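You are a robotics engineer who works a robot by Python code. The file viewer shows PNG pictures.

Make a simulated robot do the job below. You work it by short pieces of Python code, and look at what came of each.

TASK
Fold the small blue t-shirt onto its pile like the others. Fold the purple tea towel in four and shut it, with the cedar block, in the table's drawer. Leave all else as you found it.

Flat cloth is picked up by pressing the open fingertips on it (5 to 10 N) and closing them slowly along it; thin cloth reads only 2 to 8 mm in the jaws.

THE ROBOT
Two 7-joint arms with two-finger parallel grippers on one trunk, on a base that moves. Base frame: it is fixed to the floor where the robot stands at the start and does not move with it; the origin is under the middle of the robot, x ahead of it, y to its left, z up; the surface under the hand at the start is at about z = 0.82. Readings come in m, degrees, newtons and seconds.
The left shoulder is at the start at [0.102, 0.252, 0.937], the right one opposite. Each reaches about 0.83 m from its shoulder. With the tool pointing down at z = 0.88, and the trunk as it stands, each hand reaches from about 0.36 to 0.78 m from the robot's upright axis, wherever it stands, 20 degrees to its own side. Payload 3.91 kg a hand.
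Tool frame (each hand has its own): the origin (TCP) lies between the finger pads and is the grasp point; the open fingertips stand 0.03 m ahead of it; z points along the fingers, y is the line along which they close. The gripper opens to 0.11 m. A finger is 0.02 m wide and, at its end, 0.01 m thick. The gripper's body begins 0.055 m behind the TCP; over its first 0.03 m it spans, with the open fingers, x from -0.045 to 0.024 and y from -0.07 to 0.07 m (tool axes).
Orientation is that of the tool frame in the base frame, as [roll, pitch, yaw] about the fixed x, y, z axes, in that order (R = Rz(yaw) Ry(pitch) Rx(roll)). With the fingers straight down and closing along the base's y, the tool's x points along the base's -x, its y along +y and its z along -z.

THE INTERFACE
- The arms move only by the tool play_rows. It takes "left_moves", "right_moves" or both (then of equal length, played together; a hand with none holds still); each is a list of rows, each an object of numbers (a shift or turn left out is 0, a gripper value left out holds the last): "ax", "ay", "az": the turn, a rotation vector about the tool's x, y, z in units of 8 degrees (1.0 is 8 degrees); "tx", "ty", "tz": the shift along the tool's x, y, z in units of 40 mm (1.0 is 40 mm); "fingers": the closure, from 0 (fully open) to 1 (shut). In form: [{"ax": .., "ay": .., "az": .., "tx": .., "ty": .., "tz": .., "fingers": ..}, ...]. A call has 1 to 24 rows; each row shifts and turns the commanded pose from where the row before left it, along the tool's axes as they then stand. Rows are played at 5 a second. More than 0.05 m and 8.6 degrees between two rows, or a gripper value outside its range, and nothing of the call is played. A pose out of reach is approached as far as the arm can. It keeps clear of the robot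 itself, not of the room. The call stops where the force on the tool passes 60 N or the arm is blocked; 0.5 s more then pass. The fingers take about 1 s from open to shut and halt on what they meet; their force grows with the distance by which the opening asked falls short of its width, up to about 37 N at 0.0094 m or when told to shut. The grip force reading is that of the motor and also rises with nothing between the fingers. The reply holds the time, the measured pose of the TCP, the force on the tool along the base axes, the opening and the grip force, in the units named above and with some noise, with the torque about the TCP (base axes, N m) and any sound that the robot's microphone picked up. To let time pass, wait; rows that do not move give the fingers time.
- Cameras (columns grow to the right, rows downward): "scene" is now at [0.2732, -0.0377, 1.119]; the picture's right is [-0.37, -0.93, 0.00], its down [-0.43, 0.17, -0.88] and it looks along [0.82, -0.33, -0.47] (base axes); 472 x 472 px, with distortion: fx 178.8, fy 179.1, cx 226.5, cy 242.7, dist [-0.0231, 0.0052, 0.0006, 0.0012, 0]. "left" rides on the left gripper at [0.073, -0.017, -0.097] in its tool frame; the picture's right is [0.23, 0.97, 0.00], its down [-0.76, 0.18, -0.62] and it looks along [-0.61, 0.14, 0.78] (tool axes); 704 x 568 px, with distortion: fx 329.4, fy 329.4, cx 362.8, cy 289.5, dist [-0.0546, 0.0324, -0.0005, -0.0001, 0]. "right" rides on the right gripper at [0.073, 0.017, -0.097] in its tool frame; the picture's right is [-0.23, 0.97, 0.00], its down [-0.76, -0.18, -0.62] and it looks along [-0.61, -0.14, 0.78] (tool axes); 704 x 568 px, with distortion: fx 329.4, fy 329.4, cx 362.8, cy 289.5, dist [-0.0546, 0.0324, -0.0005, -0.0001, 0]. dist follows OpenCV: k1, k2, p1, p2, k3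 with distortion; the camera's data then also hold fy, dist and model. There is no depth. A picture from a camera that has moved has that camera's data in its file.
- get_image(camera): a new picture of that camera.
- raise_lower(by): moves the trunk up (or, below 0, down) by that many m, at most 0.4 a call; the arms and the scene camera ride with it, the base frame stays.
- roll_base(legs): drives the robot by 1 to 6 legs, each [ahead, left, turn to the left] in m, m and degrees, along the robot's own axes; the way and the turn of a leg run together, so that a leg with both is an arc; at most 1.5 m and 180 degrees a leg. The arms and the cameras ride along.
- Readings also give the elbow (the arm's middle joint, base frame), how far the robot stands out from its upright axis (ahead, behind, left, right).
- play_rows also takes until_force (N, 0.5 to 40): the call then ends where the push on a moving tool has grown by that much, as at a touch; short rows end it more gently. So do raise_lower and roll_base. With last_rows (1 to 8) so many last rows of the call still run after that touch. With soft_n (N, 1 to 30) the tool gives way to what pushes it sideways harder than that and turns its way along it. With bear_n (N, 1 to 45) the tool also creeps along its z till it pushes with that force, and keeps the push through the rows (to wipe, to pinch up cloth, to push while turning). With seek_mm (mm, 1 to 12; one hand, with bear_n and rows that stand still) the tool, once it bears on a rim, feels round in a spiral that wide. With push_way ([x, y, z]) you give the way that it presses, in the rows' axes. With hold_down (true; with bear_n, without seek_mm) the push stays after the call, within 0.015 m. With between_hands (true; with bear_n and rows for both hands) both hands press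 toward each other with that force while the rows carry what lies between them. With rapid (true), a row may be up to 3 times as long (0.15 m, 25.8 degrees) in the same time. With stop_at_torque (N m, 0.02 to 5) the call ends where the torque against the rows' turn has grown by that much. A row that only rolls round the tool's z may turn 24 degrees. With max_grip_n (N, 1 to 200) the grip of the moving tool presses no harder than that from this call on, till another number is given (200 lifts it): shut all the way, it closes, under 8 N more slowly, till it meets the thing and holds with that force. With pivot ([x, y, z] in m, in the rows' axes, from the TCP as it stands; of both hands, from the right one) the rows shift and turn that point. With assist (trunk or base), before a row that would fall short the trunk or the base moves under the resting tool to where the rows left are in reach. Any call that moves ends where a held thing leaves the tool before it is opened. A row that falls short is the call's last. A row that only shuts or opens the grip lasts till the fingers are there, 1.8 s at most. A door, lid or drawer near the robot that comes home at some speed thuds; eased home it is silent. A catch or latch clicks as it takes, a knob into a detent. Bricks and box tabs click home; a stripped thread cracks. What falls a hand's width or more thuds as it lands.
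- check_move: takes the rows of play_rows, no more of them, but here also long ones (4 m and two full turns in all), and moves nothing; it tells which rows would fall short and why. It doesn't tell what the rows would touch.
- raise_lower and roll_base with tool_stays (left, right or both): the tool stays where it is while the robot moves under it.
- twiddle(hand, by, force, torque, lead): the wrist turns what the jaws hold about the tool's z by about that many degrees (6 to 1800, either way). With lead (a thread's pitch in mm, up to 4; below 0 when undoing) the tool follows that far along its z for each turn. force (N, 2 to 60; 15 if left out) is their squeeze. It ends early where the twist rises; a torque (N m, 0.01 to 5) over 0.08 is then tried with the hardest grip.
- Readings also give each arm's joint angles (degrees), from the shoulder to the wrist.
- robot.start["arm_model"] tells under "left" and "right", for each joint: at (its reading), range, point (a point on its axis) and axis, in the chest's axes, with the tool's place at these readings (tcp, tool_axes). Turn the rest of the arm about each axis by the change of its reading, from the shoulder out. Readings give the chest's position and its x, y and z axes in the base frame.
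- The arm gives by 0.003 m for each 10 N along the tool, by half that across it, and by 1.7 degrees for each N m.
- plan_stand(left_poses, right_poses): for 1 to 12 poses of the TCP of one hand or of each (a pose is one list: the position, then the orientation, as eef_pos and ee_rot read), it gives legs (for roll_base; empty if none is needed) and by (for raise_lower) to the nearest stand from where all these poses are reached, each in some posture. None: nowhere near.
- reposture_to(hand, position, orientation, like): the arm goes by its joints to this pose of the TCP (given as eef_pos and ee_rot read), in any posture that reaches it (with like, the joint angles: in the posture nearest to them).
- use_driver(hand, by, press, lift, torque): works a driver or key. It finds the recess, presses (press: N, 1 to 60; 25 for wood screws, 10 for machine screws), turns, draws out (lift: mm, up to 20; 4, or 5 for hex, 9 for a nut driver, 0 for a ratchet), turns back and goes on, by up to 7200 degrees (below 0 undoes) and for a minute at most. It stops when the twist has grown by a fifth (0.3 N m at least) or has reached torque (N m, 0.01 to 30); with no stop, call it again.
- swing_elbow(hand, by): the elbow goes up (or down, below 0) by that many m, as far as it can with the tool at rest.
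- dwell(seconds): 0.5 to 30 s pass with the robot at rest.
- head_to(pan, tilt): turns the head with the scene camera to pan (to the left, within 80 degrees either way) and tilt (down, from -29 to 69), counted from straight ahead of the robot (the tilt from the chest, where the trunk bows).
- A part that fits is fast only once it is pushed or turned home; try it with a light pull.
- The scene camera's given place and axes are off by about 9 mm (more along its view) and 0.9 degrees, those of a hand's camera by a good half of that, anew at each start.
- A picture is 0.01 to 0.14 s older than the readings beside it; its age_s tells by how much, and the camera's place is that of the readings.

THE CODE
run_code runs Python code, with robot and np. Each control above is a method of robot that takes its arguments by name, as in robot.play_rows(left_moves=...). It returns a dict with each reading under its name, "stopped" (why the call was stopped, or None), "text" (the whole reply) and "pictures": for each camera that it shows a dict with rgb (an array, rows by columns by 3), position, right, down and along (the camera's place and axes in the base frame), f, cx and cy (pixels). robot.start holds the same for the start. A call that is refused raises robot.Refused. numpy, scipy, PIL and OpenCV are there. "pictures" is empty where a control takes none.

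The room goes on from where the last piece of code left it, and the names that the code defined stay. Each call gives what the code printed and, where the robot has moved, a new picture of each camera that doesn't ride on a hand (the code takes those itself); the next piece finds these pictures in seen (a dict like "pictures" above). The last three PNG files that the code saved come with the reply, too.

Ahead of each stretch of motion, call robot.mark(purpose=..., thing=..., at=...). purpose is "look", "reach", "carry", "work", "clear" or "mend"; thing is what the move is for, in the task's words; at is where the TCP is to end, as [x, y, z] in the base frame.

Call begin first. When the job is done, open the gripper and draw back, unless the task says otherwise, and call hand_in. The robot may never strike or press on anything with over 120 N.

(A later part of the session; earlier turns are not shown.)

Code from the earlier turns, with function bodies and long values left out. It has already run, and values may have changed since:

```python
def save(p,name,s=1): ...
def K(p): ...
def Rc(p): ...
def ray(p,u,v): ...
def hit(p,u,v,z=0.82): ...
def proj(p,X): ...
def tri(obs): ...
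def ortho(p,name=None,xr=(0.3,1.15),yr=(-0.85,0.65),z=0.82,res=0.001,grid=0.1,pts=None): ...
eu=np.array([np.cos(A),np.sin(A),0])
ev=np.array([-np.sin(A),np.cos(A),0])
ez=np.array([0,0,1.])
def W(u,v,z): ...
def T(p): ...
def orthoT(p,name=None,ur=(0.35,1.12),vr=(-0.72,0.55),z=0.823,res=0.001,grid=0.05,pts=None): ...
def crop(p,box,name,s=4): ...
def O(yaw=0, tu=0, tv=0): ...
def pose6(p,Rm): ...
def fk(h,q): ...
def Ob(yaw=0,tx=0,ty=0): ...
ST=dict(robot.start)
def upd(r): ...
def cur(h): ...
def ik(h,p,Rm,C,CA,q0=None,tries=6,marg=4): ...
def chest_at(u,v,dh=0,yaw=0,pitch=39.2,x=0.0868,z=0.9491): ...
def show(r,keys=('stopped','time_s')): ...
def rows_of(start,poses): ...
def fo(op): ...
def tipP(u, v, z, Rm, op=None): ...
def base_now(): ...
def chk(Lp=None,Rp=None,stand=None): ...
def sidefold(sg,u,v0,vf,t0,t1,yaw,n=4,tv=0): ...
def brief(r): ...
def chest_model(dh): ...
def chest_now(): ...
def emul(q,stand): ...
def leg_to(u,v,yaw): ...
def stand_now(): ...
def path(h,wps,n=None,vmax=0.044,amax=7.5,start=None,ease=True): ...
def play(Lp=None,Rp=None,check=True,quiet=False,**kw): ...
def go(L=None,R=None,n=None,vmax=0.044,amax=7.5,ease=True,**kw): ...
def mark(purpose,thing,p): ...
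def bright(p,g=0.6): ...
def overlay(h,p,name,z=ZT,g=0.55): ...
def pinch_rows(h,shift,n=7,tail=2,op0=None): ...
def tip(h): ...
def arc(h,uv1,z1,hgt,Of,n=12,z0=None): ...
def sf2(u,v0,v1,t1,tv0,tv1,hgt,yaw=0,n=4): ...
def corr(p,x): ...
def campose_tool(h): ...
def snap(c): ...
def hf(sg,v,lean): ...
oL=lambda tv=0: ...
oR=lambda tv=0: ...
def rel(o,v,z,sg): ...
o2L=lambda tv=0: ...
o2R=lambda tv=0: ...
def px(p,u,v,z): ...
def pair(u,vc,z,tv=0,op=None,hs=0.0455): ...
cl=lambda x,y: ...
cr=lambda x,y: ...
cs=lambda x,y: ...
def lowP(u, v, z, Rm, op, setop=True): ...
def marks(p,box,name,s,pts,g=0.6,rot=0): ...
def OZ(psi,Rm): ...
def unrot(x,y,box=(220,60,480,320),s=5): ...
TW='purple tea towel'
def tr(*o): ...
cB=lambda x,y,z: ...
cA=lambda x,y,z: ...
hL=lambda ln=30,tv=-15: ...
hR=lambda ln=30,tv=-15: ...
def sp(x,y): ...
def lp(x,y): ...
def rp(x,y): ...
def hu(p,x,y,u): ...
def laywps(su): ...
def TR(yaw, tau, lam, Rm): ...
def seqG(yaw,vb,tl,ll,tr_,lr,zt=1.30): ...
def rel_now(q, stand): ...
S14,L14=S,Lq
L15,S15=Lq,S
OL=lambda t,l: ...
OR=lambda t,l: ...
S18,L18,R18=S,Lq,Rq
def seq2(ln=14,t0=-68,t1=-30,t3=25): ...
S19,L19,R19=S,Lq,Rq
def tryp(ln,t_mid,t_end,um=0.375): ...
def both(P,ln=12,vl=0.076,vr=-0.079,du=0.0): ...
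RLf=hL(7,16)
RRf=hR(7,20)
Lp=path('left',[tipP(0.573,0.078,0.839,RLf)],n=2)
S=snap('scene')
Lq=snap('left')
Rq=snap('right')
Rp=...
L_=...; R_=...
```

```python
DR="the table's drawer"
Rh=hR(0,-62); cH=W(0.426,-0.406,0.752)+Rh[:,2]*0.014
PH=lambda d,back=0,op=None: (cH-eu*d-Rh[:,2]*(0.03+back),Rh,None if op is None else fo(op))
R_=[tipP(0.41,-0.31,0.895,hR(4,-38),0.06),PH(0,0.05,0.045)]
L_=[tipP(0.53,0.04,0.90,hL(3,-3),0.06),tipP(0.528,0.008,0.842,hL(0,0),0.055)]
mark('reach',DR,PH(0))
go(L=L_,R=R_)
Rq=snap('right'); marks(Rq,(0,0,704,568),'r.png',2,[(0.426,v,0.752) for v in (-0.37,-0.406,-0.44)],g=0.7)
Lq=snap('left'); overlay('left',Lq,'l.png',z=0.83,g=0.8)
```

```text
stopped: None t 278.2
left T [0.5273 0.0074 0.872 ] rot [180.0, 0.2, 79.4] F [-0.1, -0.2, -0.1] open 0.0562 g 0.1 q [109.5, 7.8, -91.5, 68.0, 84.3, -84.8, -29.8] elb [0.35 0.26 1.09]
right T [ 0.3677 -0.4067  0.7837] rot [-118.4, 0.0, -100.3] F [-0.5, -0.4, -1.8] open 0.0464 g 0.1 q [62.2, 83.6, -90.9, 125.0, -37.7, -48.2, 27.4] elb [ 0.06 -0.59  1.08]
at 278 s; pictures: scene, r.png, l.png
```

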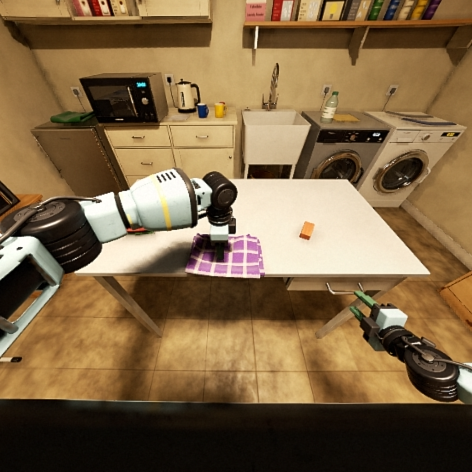

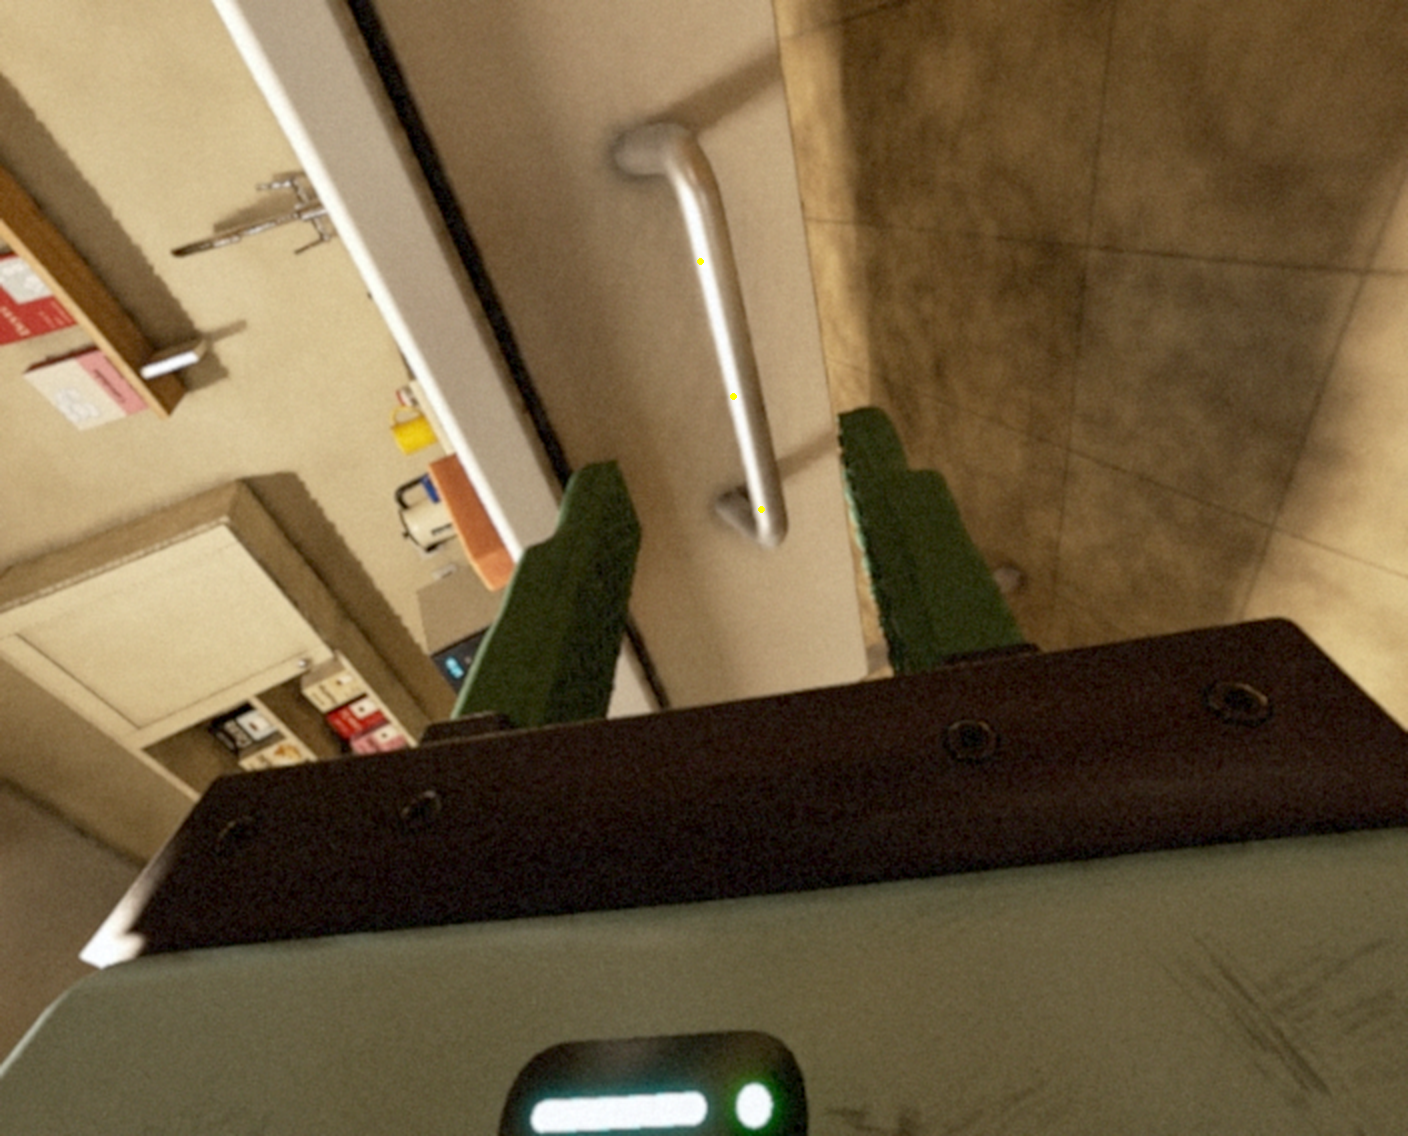

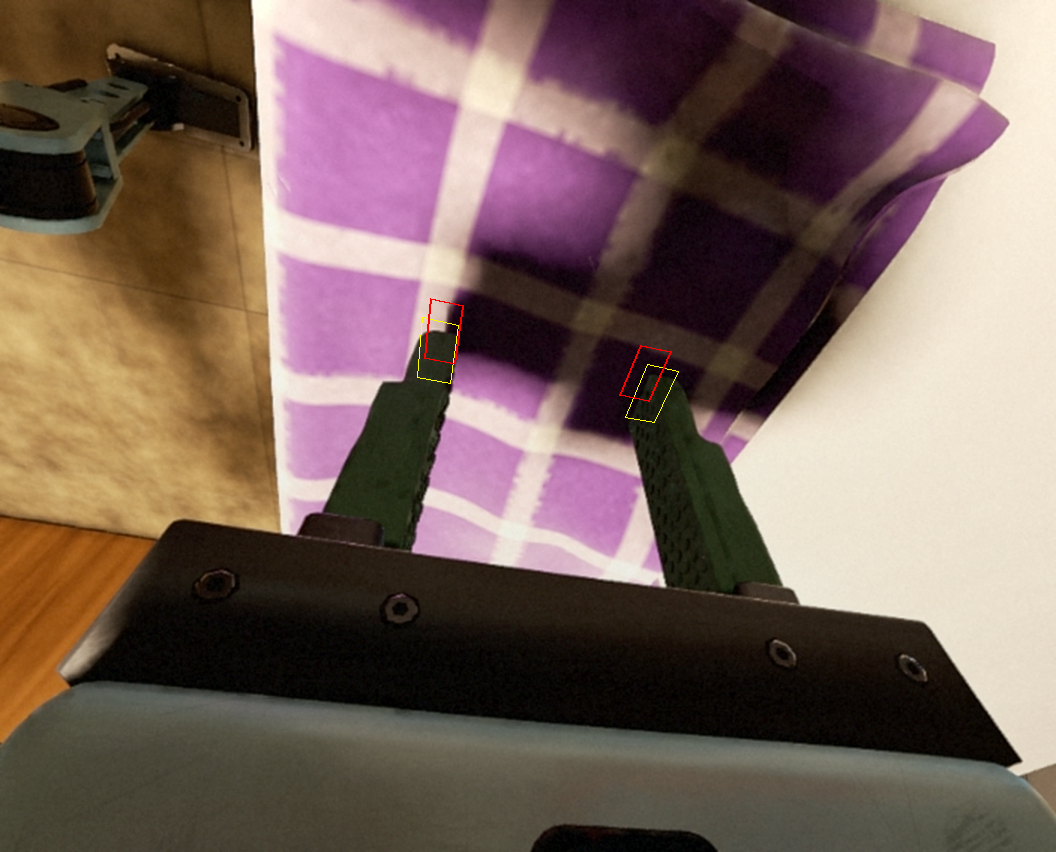

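```python
p,Rm=cur('left'); n=4; t=Rm.T@(-eu*0.021)/0.04/n
mark('work',TW,tipP(0.507,0.008,0.83,hL(0,0)))
r=robot.play_rows(left_moves=[{}]*4+[dict(tx=float(t[0]),ty=float(t[1]),tz=float(t[2]),az=-3.5/8/n)]*n,bear_n=3.5); upd(r); print(r['stopped'],tip('left'),r['left_ft_force'])
t0=tip('left')
n=11
Lp=path('left',[tipP(t0[0],t0[1],0.865,hL(0,-3)),tipP(0.43,0.045,0.885,hL(8,-35)),tipP(0.385,0.066,0.845,hL(12,-62),0.06)],n=n,vmax=0.05,amax=8.5)
Rp=path('right',[PH(0)],n=4)
Rp+=[PH(0,0,op) for op in (0.035,0.025,0.015,0.005,0.0,0.0,0.0)]
print(max(np.linalg.norm([q['ax'],q['ay'],q['az']])*8 for q in rows_of(cur('left'),Lp)))
mark('reach',DR,PH(0))
play(Lp,Rp)
S=snap('scene'); orthoT(S,'o.png',ur=(0.38,0.72),vr=(-0.38,0.16),res=0.0005,z=0.835)
```

```text
None [0.50685838 0.00694304 0.82930059] [0.0, -0.2, -0.2]
6.801624373536547
stopped: None t 282.8
left T [0.3591 0.072  0.8605] rot [117.7, 5.5, 69.2] F [0.3, 0.4, 0.2] open 0.059 g 0.1 q [100.1, 29.8, -119.8, 137.5, -9.1, -95.2, 23.5] elb [0.3  0.39 1.03]
right T [ 0.4105 -0.4059  0.7569] rot [-118.3, 0.0, -100.2] F [-3.9, 0.3, -2.4] open 0.0097 g 37.0 q [67.7, 76.4, -93.7, 115.6, -35.5, -45.3, 27.5] elb [ 0.09 -0.58  1.05]
at 283 s; pictures: scene, o.png
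```

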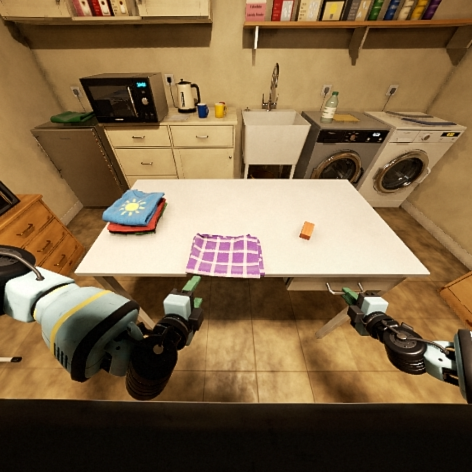

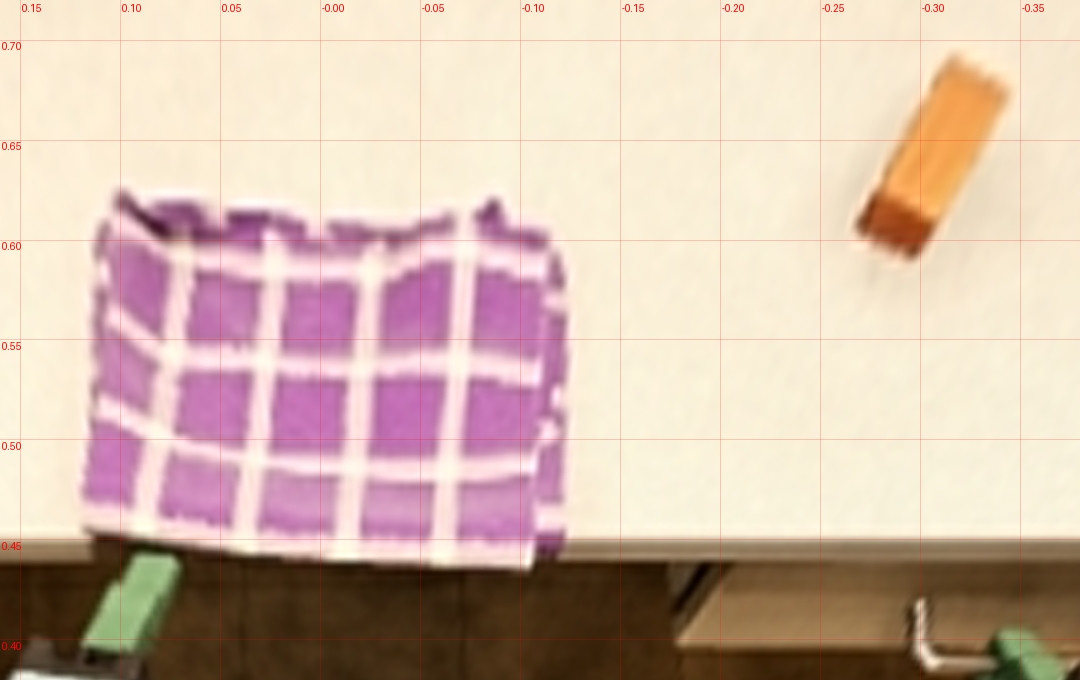

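```python
p,Rm=cur('right')
mark('work',DR,p-eu*0.24)
Rp=path('right',[(p-eu*0.18,Rm)],n=9)
r=play(Rp=Rp,soft_n=6)
S=snap('scene'); crop(bright(S,0.7),(260,240,470,420),'s.png',5)
Rq=snap('right'); save(bright(Rq,0.7),'r.png',1.3)
```

```text
stopped: None t 285.1
left T [0.3599 0.0723 0.86  ] rot [117.8, 5.5, 69.3] F [0.3, 0.4, 0.1] open 0.059 g 0.0 q [100.1, 29.8, -119.8, 137.5, -8.9, -95.1, 23.5] elb [0.3  0.39 1.04]
right T [ 0.234  -0.4057  0.7572] rot [-117.7, -0.2, -100.1] F [2.6, -0.1, -1.8] open 0.0097 g 36.9 q [47.3, 87.0, -102.1, 129.6, -63.5, -64.6, 41.4] elb [ 0.03 -0.59  1.09]
at 285 s; pictures: scene, s.png, r.png
```

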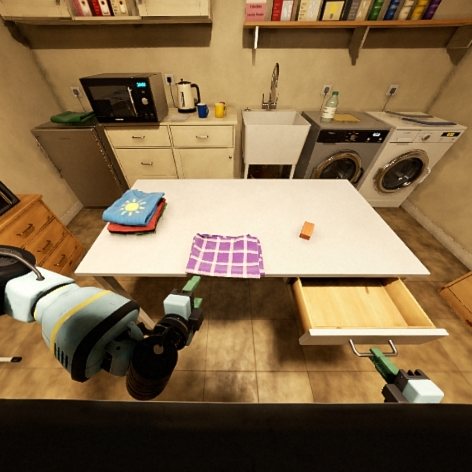

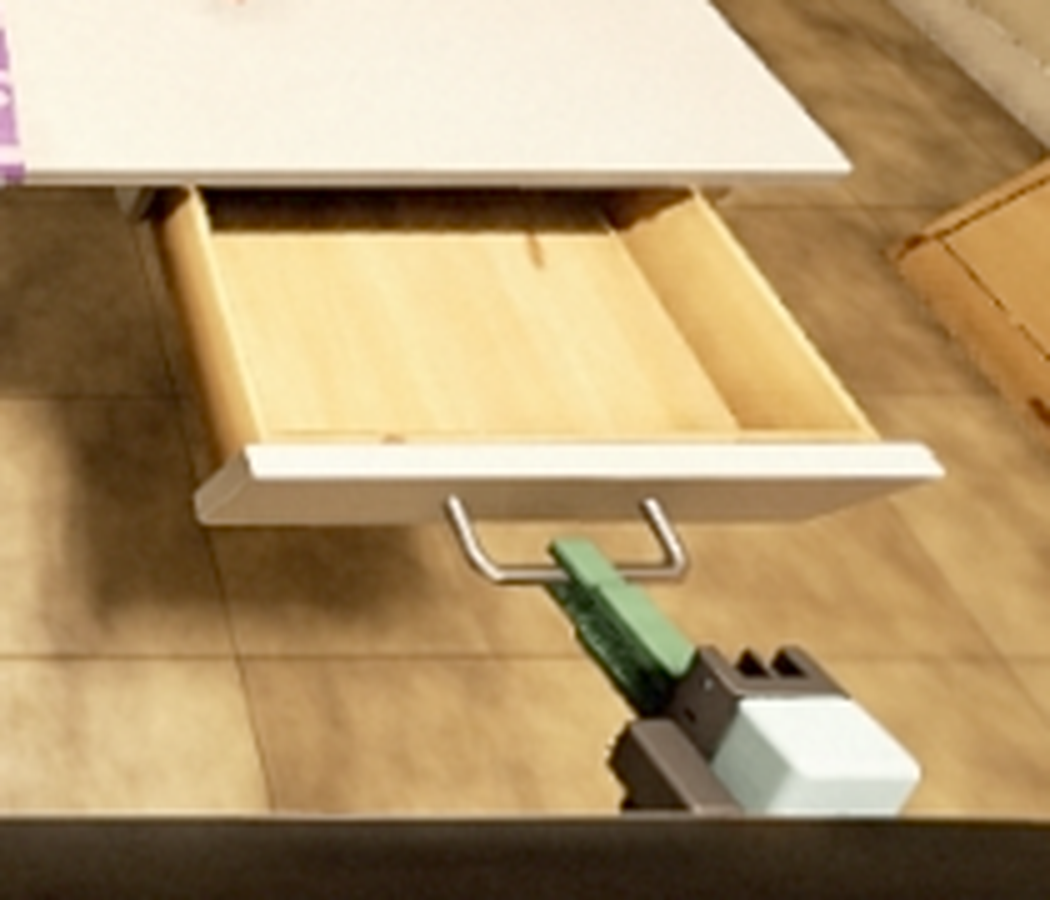

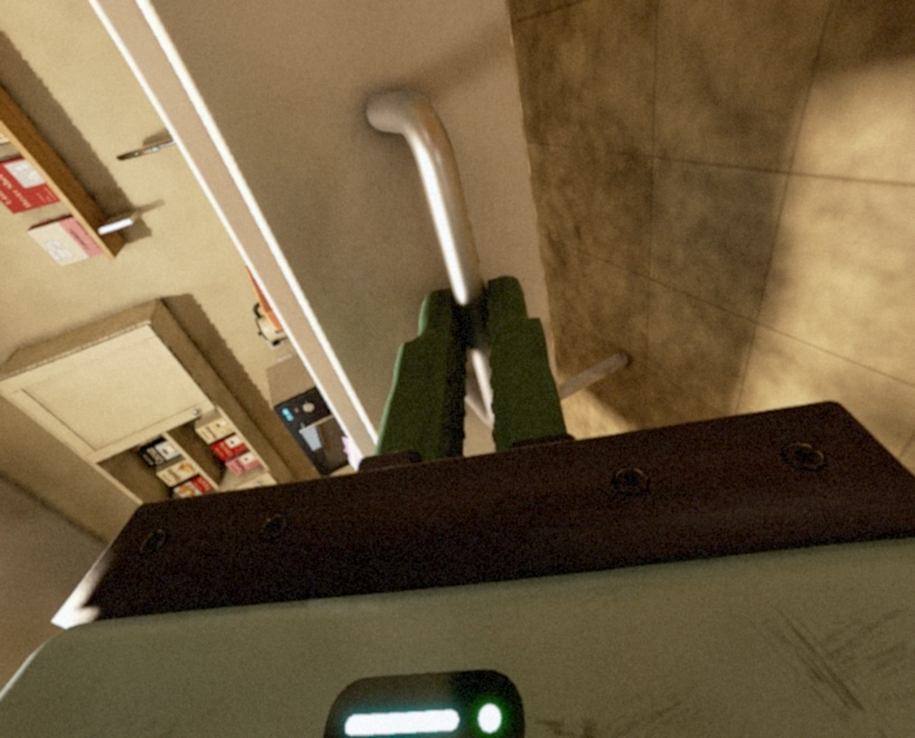

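```python
p,Rm=cur('right')
mark('work',DR,p-eu*0.072)
r=play(Rp=path('right',[(p-eu*0.072,Rm)],n=4,ease=False),until_force=12)
S=snap('scene'); crop(bright(S,0.7),(260,240,472,420),'s.png',5); S24=S
```

```text
stopped: None t 288.5
left T [0.36   0.0719 0.8601] rot [117.8, 5.5, 69.3] F [0.2, 0.5, -0.1] open 0.059 g 0.0 q [100.1, 29.8, -119.7, 137.4, -8.9, -95.1, 23.5] elb [0.3  0.39 1.04]
right T [ 0.1619 -0.4059  0.7574] rot [-117.7, -0.3, -100.1] F [2.6, -2.9, -1.9] open 0.0097 g 37.2 q [38.6, 87.3, -107.6, 130.0, -74.3, -74.6, 45.0] elb [ 0.02 -0.59  1.09]
at 288 s; pictures: scene, s.png
```

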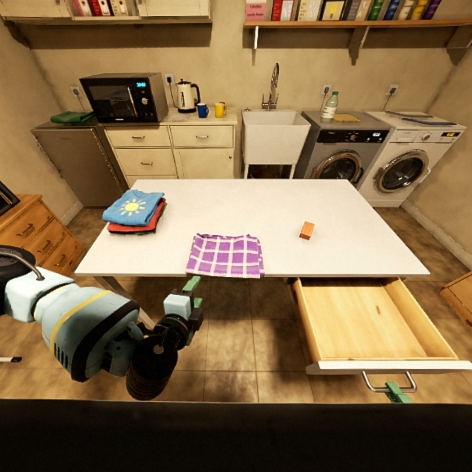

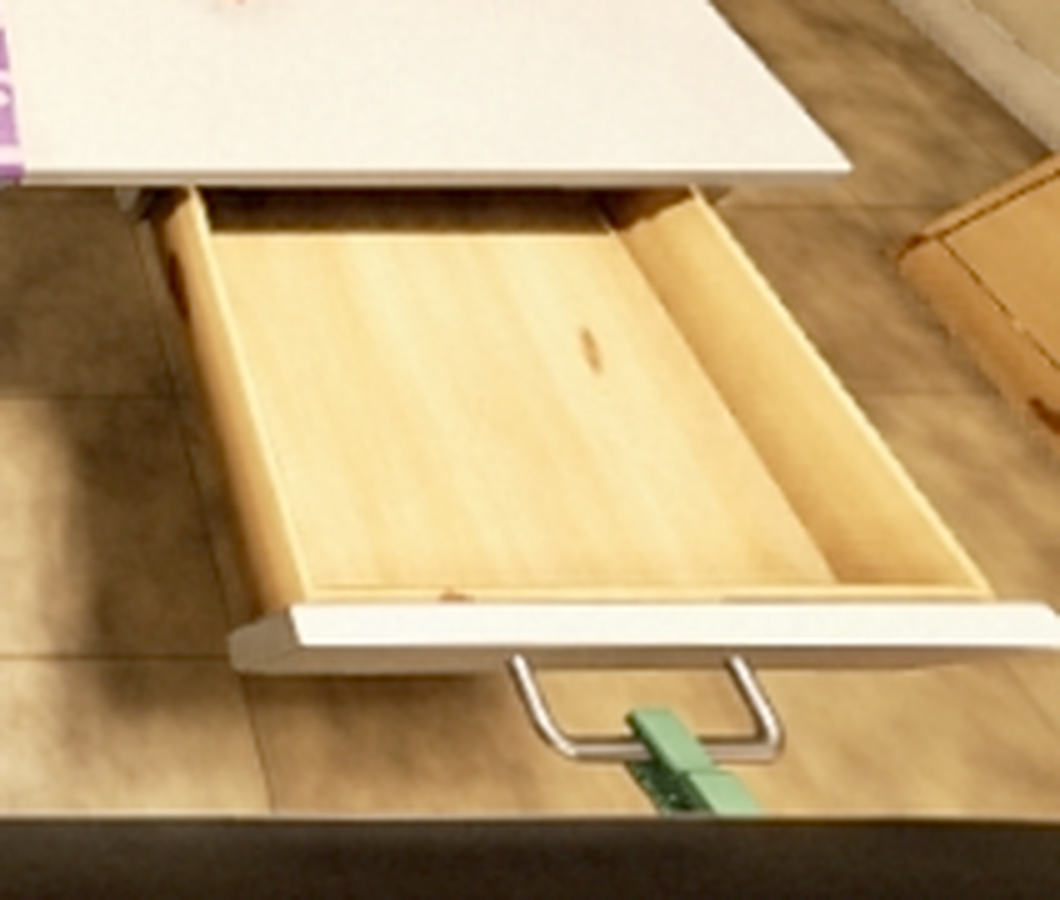

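```python
def sp(x,y): return (260+x/5-0.4,240+y/5-0.4)
def hv(p,x,y,v):
    o,d=ray(p,x,y); o=T(o); d=np.array([d@eu,d@ev,d[2]]); return np.round(o+d*(v-o[1])/d[1],3)
print('front top',[hu(S,*sp(*q),0.213) for q in ((302,645),(240,672))])
for z in (0.78,0.787,0.795):
    print(z,[np.round(T(hit(S,*sp(*q),z))[:2],3) for q in ((312,586),(965,586),(197,190),(690,190),(292,603))])
for v in (-0.555,-0.56): print(v,hv(S,*sp(835,580),v),hv(S,*sp(615,232),v))
```

```text
front top [array([ 0.213, -0.211,  0.83 ]), array([ 0.213, -0.218,  0.73 ])]
0.78 [array([ 0.243, -0.246]), array([ 0.242, -0.575]), array([ 0.47 , -0.248]), array([ 0.469, -0.582]), array([ 0.236, -0.234])]
0.787 [array([ 0.242, -0.243]), array([ 0.241, -0.568]), array([ 0.465, -0.245]), array([ 0.465, -0.574]), array([ 0.235, -0.231])]
0.795 [array([ 0.241, -0.239]), array([ 0.24 , -0.559]), array([ 0.461, -0.242]), array([ 0.46 , -0.565]), array([ 0.234, -0.227])]
-0.555 [ 0.252 -0.555  0.735] [ 0.462 -0.555  0.736]
-0.56 [ 0.253 -0.56   0.73 ] [ 0.465 -0.56   0.731]
at 288 s; pictures: none, as the robot has not moved
```

```python
def upP(u,v,z,Rm,op,setop=True):
    y=Rm[:,1] if Rm[2,1]>0 else -Rm[:,1]
    return (W(u,v,z)-y*(op/2)-Rm[:,2]*0.03,Rm,fo(op) if setop else None)
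p,Rm=cur('right')
RL2=hL(7,-70); RR2=hR(7,-70)
Rp=[(p,Rm,fo(0.025)),(p,Rm,fo(0.04)),(p-Rm[:,2]*0.015,Rm,fo(0.045))]
w=[(p-Rm[:,2]*0.045+ez*0.01,Rm),tipP(0.19,-0.385,0.885,hR(3,-50)),tipP(0.33,-0.20,0.90,hR(6,-55)),upP(0.425,-0.068,0.862,RR2,0.085,False)]
R2=path('right',w,start=Rp[-1][:2])
k=len(R2); R2=[(a,b,fo(0.045+0.04*min(1,(i+1)/(k-2)))) for i,(a,b,c) in enumerate(R2)]
Rp+=R2
Lq_=path('left',[upP(0.425,0.068,0.862,RL2,0.085)],n=5)
Lp=[cur('left')+(None,)]*(len(Rp)-5)+Lq_
print(len(Rp),np.round([T(q[0]+q[1][:,2]*0.03) for q in Rp],3))
mark('reach',TW,upP(0.452,-0.068,0.829,RR2,0))
play(Lp,Rp)
S=snap('scene'); crop(bright(S,0.8),(150,200,400,400),'s.png',5)
Lq=snap('left'); save(bright(Lq,0.7),'l.png',1.2)
Rq=snap('right'); save(bright(Rq,0.7),'r.png',1.2)
```

```text
19 [[ 0.189 -0.406  0.743]
 [ 0.189 -0.406  0.743]
 [ 0.175 -0.406  0.75 ]
 [ 0.155 -0.407  0.764]
 [ 0.15  -0.403  0.795]
 [ 0.162 -0.398  0.839]
 [ 0.179 -0.391  0.875]
 [ 0.196 -0.381  0.887]
 [ 0.217 -0.361  0.891]
 [ 0.242 -0.331  0.894]
 [ 0.267 -0.295  0.897]
 [ 0.293 -0.258  0.898]
 [ 0.316 -0.221  0.9  ]
 [ 0.337 -0.19   0.9  ]
 [ 0.356 -0.16   0.892]
 [ 0.375 -0.131  0.875]
 [ 0.392 -0.102  0.853]
 [ 0.404 -0.079  0.832]
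 [ 0.41  -0.068  0.822]]
NOT PLAYED: right hand would fall short: row 6, 7, 8, 9, 10, 11, 12, 13, 14 (row 6: joint 4 at its end (1 is at the shoulder); short by 0.027 m and 2.0 degrees; another posture of the arm reaches the last pose; with assist the robot looks for a place from which the rows are in reach)
Traceback (most recent call last):
  File "code149", line 15, in <module>
    play(Lp,Rp)
    ~~~~^^^^^^^
  File "code16", line 32, in play
    if 'fall short' in c['text']: print('NOT PLAYED:',c['text']); raise RuntimeError('reach')
                                                                  ^^^^^^^^^^^^^^^^^^^^^^^^^^^
RuntimeError: reach
at 288 s; pictures: scene
```

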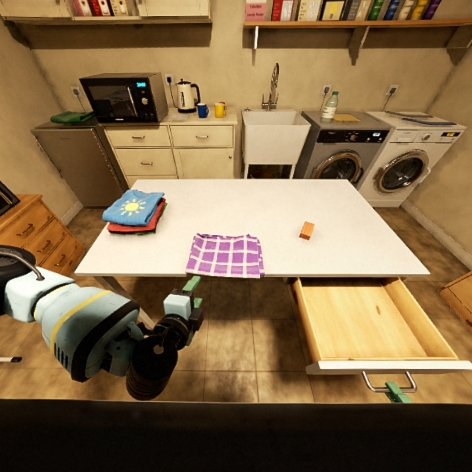

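```python
def backpath(l1,t1,l2,t2,z1=0.865,v1=-0.42):
    Rp=[(p,Rm,fo(0.025)),(p,Rm,fo(0.04)),(p-Rm[:,2]*0.015,Rm,fo(0.045))]
    w=[(p-Rm[:,2]*0.042+ez*0.008,Rm),tipP(0.185,v1,z1,hR(l1,t1)),tipP(0.35,-0.23,0.885,hR(l2,t2)),upP(0.425,-0.068,0.862,RR2,0.085,False)]
    R2=path('right',w,start=Rp[-1][:2]); k=len(R2)
    return Rp+[(a,b,fo(0.045+0.04*min(1,(i+1)/(k-2)))) for i,(a,b,c) in enumerate(R2)]
for a in [(25,-55,30,-50),(35,-55,35,-50),(20,-35,25,-40),(30,-40,30,-45)]:
    Rp=backpath(*a); print(a,len(Rp),brief(chk(None,Rp)))
```

```text
(25, -55, 30, -50) 21 r[12,13,14,15,16,17,18,19,20,21|joint 4 at its end (1 is at the sh|0.033,1.0]
(35, -55, 35, -50) 23 r[16,17,18,19,20,21,22,23|joint 4 at its end (1 is at the sh|0.033,1.0]
(20, -35, 25, -40) 22 r[7,8,9,10,11,12,13,14,15,16,17,18,19,20,21|joint 4 at its end (1 is at the sh|0.01,2.0]
(30, -40, 30, -45) 23 r[14,15,16,17,18,19,20,21,22,23|joint 4 at its end (1 is at the sh|0.022,0.0]
at 288 s; pictures: scene
```

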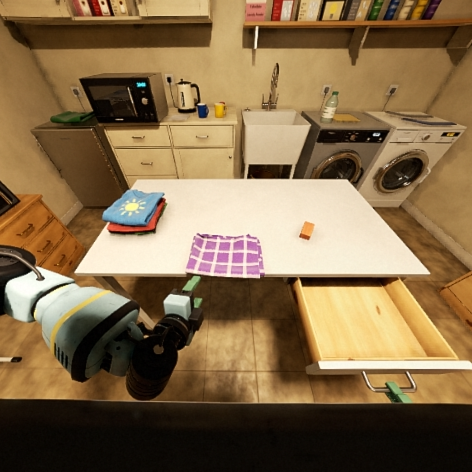

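```python
def backpath(l1,l2,u3,z3,t3):
    Rp=[(p,Rm,fo(0.025)),(p,Rm,fo(0.04)),(p-Rm[:,2]*0.015,Rm,fo(0.045))]
    w=[(p-Rm[:,2]*0.042+ez*0.008,Rm),tipP(0.185,-0.42,0.865,hR(l1,-58)),tipP(0.37,-0.36,0.872,hR(l2,-66)),tipP(u3,-0.21,z3,hR(14,t3)),upP(0.428,-0.068,0.862,RR2,0.085,False)]
    R2=path('right',w,start=Rp[-1][:2],vmax=0.045); k=len(R2)
    return Rp+[(a,b,fo(0.045+0.04*np.clip((i+1-(k-6))/5,0,1))) for i,(a,b,c) in enumerate(R2)]
for a in [(22,22,0.44,0.86,-74),(28,28,0.445,0.865,-74),(22,15,0.435,0.85,-78),(30,30,0.46,0.875,-74)]:
    Rp=backpath(*a); print(a,len(Rp),brief(chk(None,Rp[-24:])))
```

```text
(22, 22, 0.44, 0.86, -74) 21 OK every row is in reach
(28, 28, 0.445, 0.865, -74) 23 OK every row is in reach
(22, 15, 0.435, 0.85, -78) 21 OK every row is in reach
(30, 30, 0.46, 0.875, -74) 23 OK every row is in reach
at 288 s; pictures: scene
```

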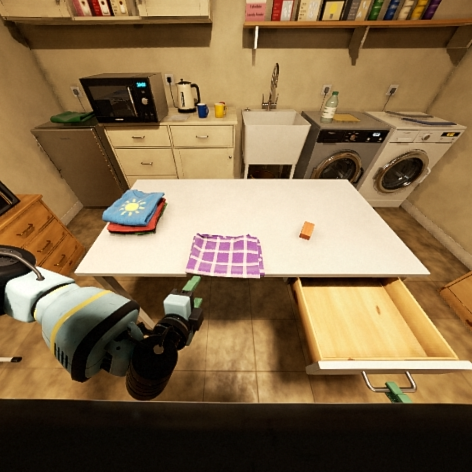

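```python
Rp=backpath(22,22,0.435,0.862,-74)
Lp=[cur('left')+(None,)]*(len(Rp)-5)+path('left',[upP(0.428,0.068,0.862,RL2,0.085)],n=5)
mark('reach',TW,upP(0.452,-0.068,0.829,RR2,0))
play(Lp,Rp)
S=snap('scene'); crop(bright(S,0.8),(150,200,400,400),'s.png',5)
Lq=snap('left'); save(bright(Lq,0.7),'l.png',1.2)
Rq=snap('right'); save(bright(Rq,0.7),'r.png',1.2)
```

```text
stopped: None t 293.4
left T [0.3849 0.071  0.8324] rot [109.8, 2.3, 72.4] F [0.4, 0.4, 0.3] open 0.085 g 0.0 q [96.2, 25.8, -122.6, 127.5, -18.1, -98.3, 25.1] elb [0.3  0.37 1.01]
right T [ 0.3852 -0.0719  0.8342] rot [-110.0, 2.5, -94.1] F [-0.1, -0.6, -1.5] open 0.0857 g 0.0 q [50.3, 28.7, -74.7, 126.1, -36.1, -80.3, -14.5] elb [ 0.15 -0.39  0.86]
at 293 s; pictures: scene, s.png, l.png, r.png
```

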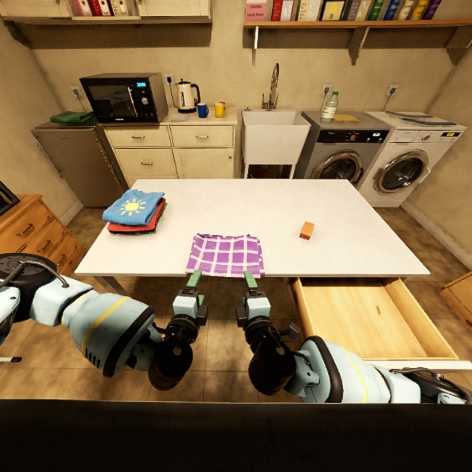

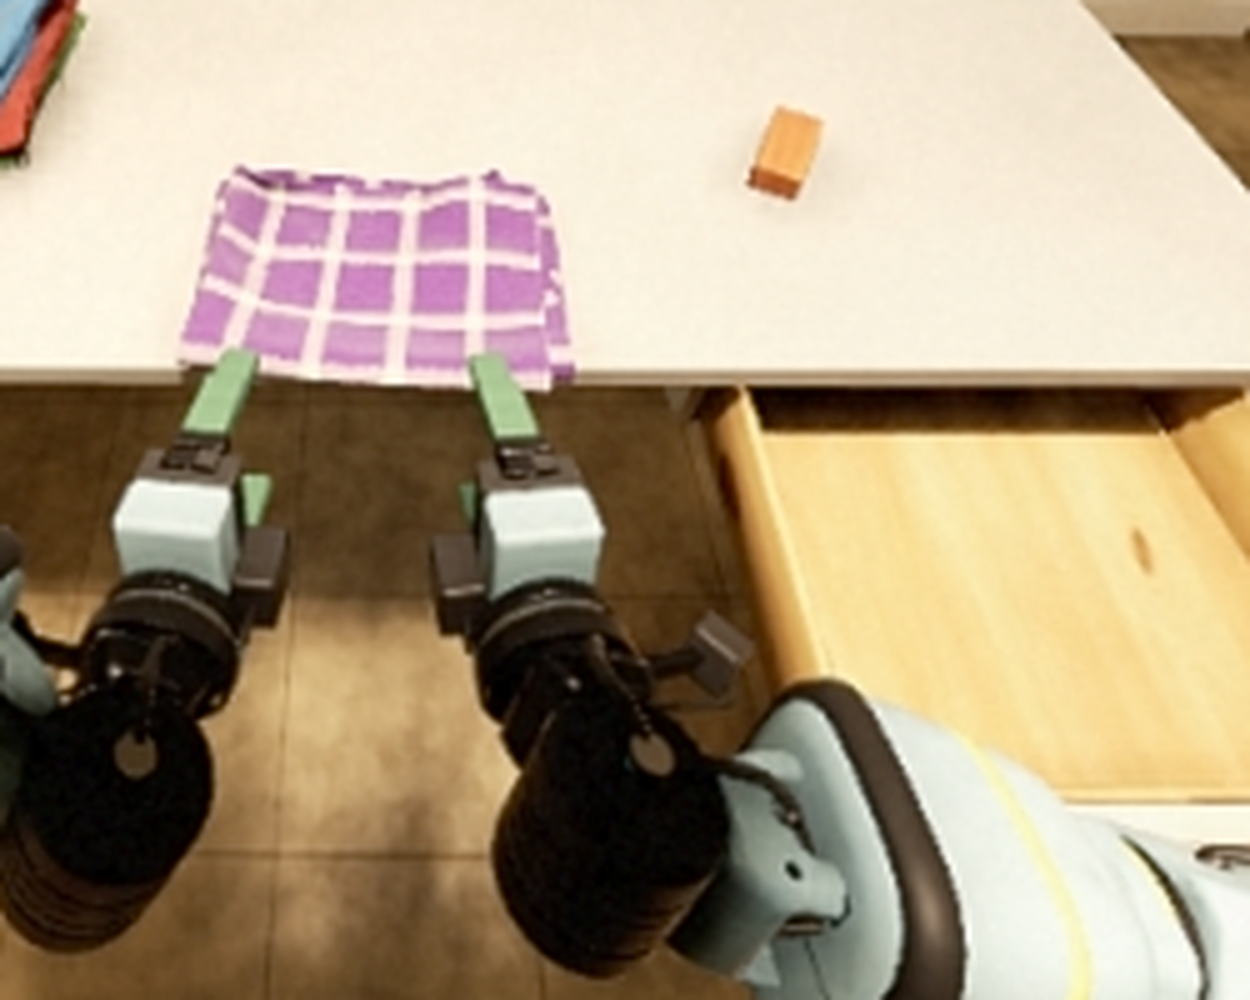

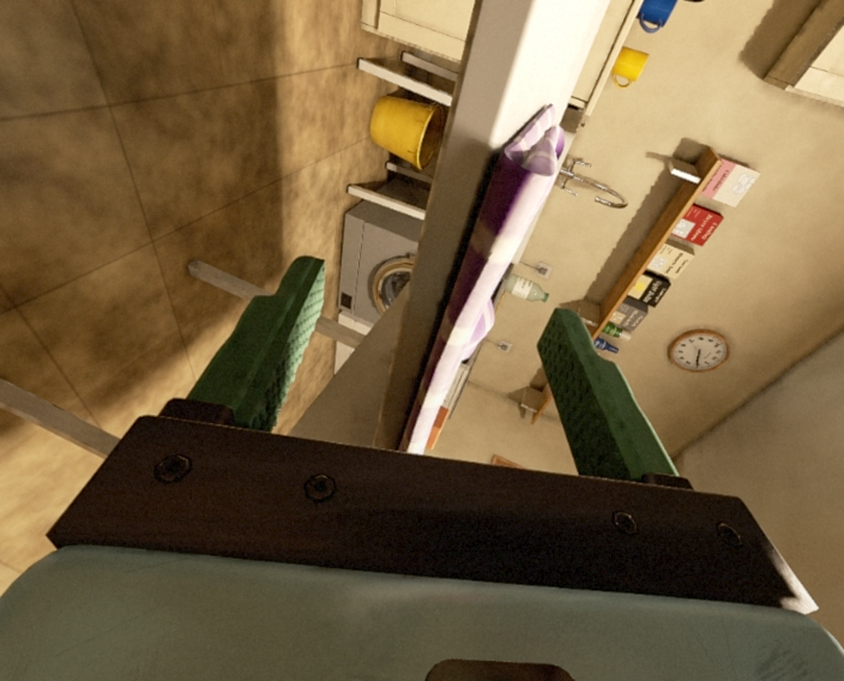

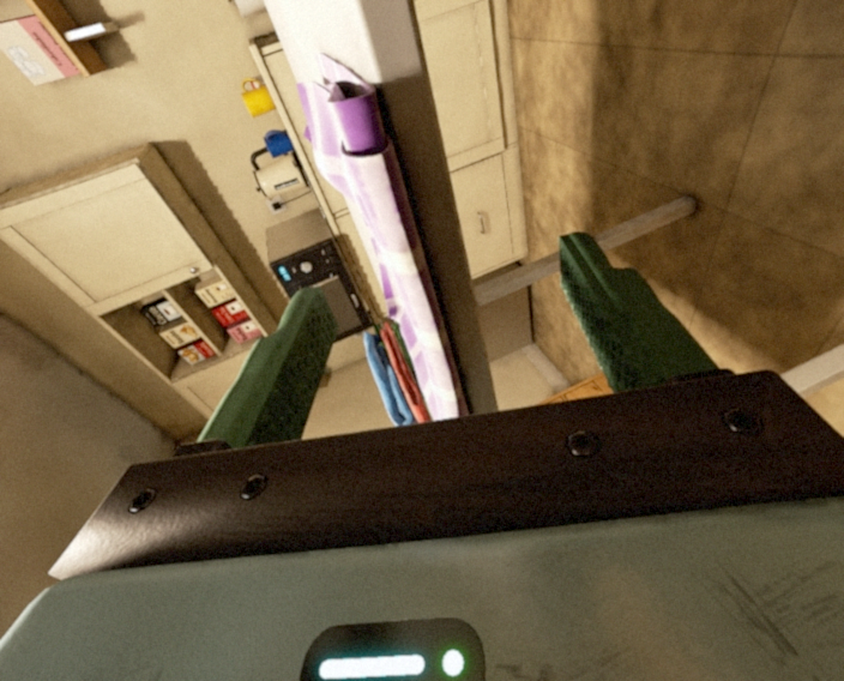

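```python
mark('reach',TW,upP(0.452,-0.068,0.829,RR2,0))
r=robot.swing_elbow(hand='right',by=0.14); upd(r); show(r)
if ST['right_elbow'][2]>0.95:
    def rake(Rm,v,u0):
        P=[upP(0.45,v,0.861,Rm,0.085),upP(u0-0.004,v,0.857,Rm,0.085),upP(u0,v,0.842,Rm,0.072),upP(u0,v,0.829,Rm,0.062),upP(u0,v,0.8255,Rm,0.06),upP(u0,v,0.8255,Rm,0.06)]
        for s in (0.33,0.67,1.0): P.append(upP(u0+(0.457-u0)*s,v,0.8255,Rm,0.06))
        return P
    r=play(rake(RL2,0.068,0.483),rake(RR2,-0.068,0.475))
    S=snap('scene'); crop(bright(S,0.8),(150,200,310,330),'s.png',6)
    Lq=snap('left'); save(bright(Lq,0.7),'l.png',1.2)
    Rq=snap('right'); save(bright(Rq,0.7),'r.png',1.2)
```

```text
stopped: None t 295.4
left T [0.3847 0.0709 0.8324] rot [109.8, 2.3, 72.4] F [0.2, 0.5, 0.3] open 0.085 g 0.0 q [96.2, 25.8, -122.6, 127.5, -18.0, -98.3, 25.1] elb [0.3  0.37 1.01]
right T [ 0.3851 -0.0723  0.8339] rot [-109.9, 2.9, -94.2] F [-0.3, -0.4, -1.6] open 0.0857 g 0.0 q [93.3, 23.9, -118.8, 126.0, -17.6, -99.6, 22.8] elb [ 0.3  -0.37  1.  ]
stopped: None t 297.6
left T [0.4191 0.0723 0.8076] rot [109.7, 2.7, 73.3] F [0.9, 0.0, 0.1] open 0.0616 g 0.1 q [96.2, 25.4, -122.5, 119.6, -17.5, -91.8, 28.1] elb [0.31 0.36 1.01]
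right T [ 0.4192 -0.0717  0.8077] rot [-109.9, 2.3, -93.8] F [0.3, -0.6, -1.7] open 0.0594 g 0.1 q [93.3, 23.9, -118.8, 118.0, -17.5, -92.0, 24.6] elb [ 0.3  -0.37  0.99]
at 298 s; pictures: scene, s.png, l.png, r.png
```

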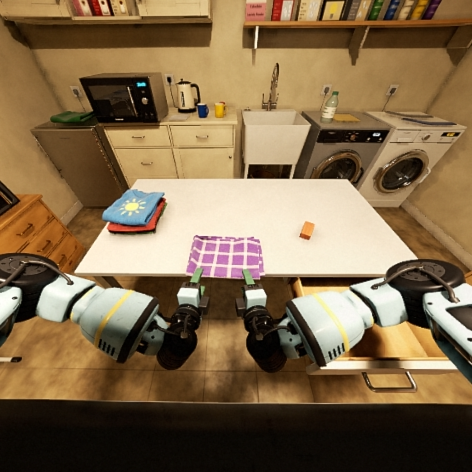

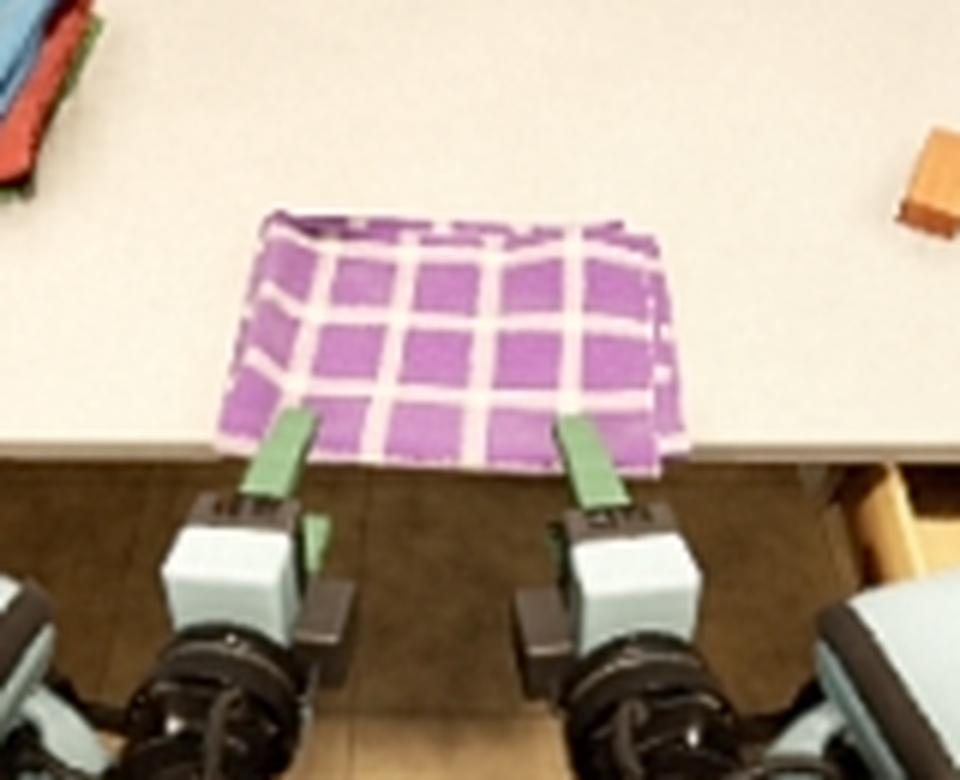

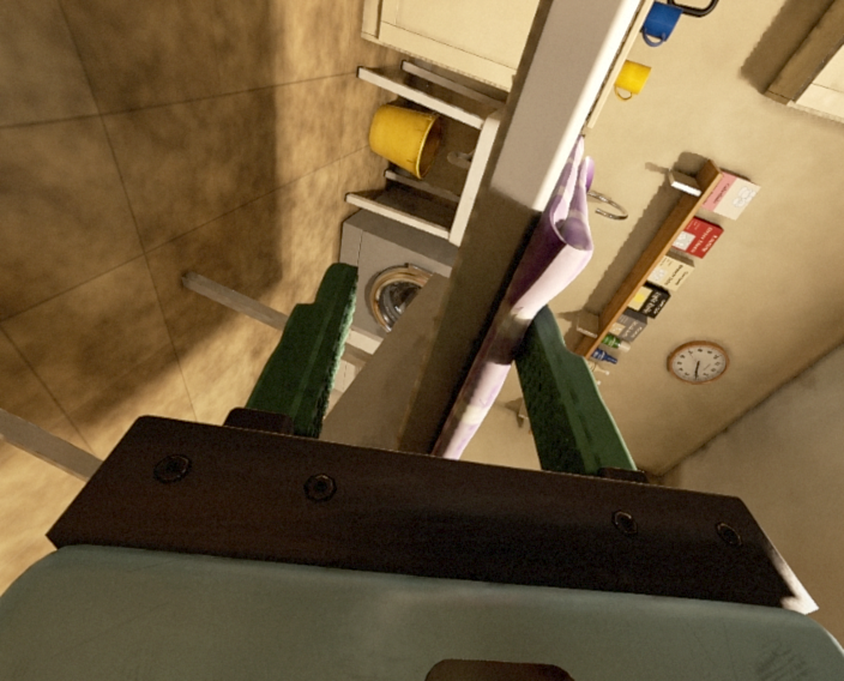

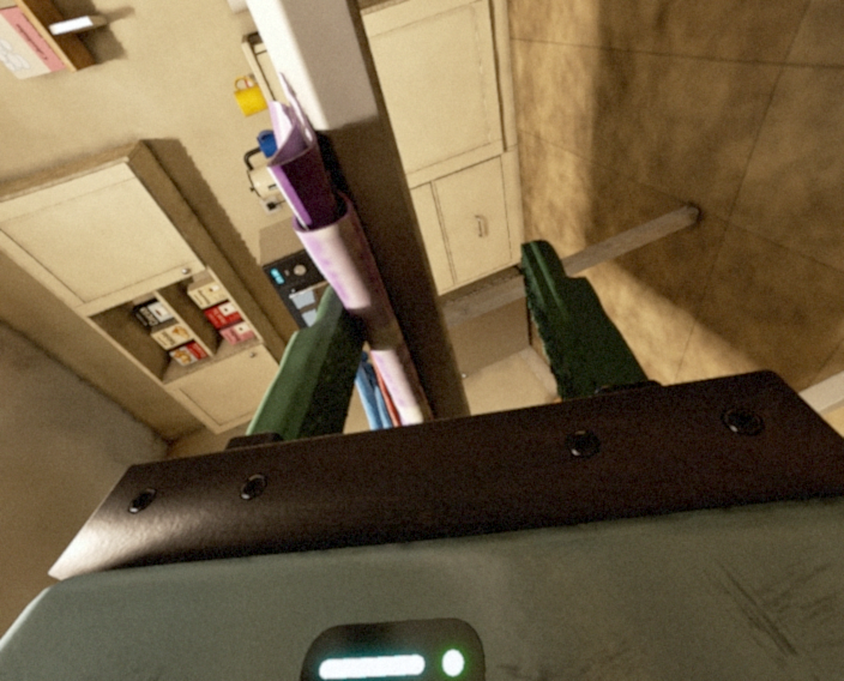

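```python
orthoT(S,'o.png',ur=(0.38,0.66),vr=(-0.16,0.16),res=0.0003,z=0.835,grid=0.02)
print('spine L',tr((Lq,590/1.2,250/1.2),(S,150+218/6,200+448/6)))
print('spine R',tr((Rq,300/1.2,230/1.2),(S,150+660/6,200+476/6)))
print('spine R in',tr((Rq,272/1.2,165/1.2),(S,150+690/6,200+455/6)))
crop(bright(Lq,0.7),(380,100,540,400),'l.png',4); crop(bright(Rq,0.7),(200,50,400,360),'r.png',4)
```

```text
spine L (array([0.444, 0.112, 0.837]), [0.0012, 0.0012])
spine R (array([ 0.433, -0.108,  0.832]), [0.0013, 0.0013])
spine R in (array([ 0.444, -0.123,  0.833]), [0.0, 0.0])
at 298 s; pictures: o.png, l.png, r.png
```

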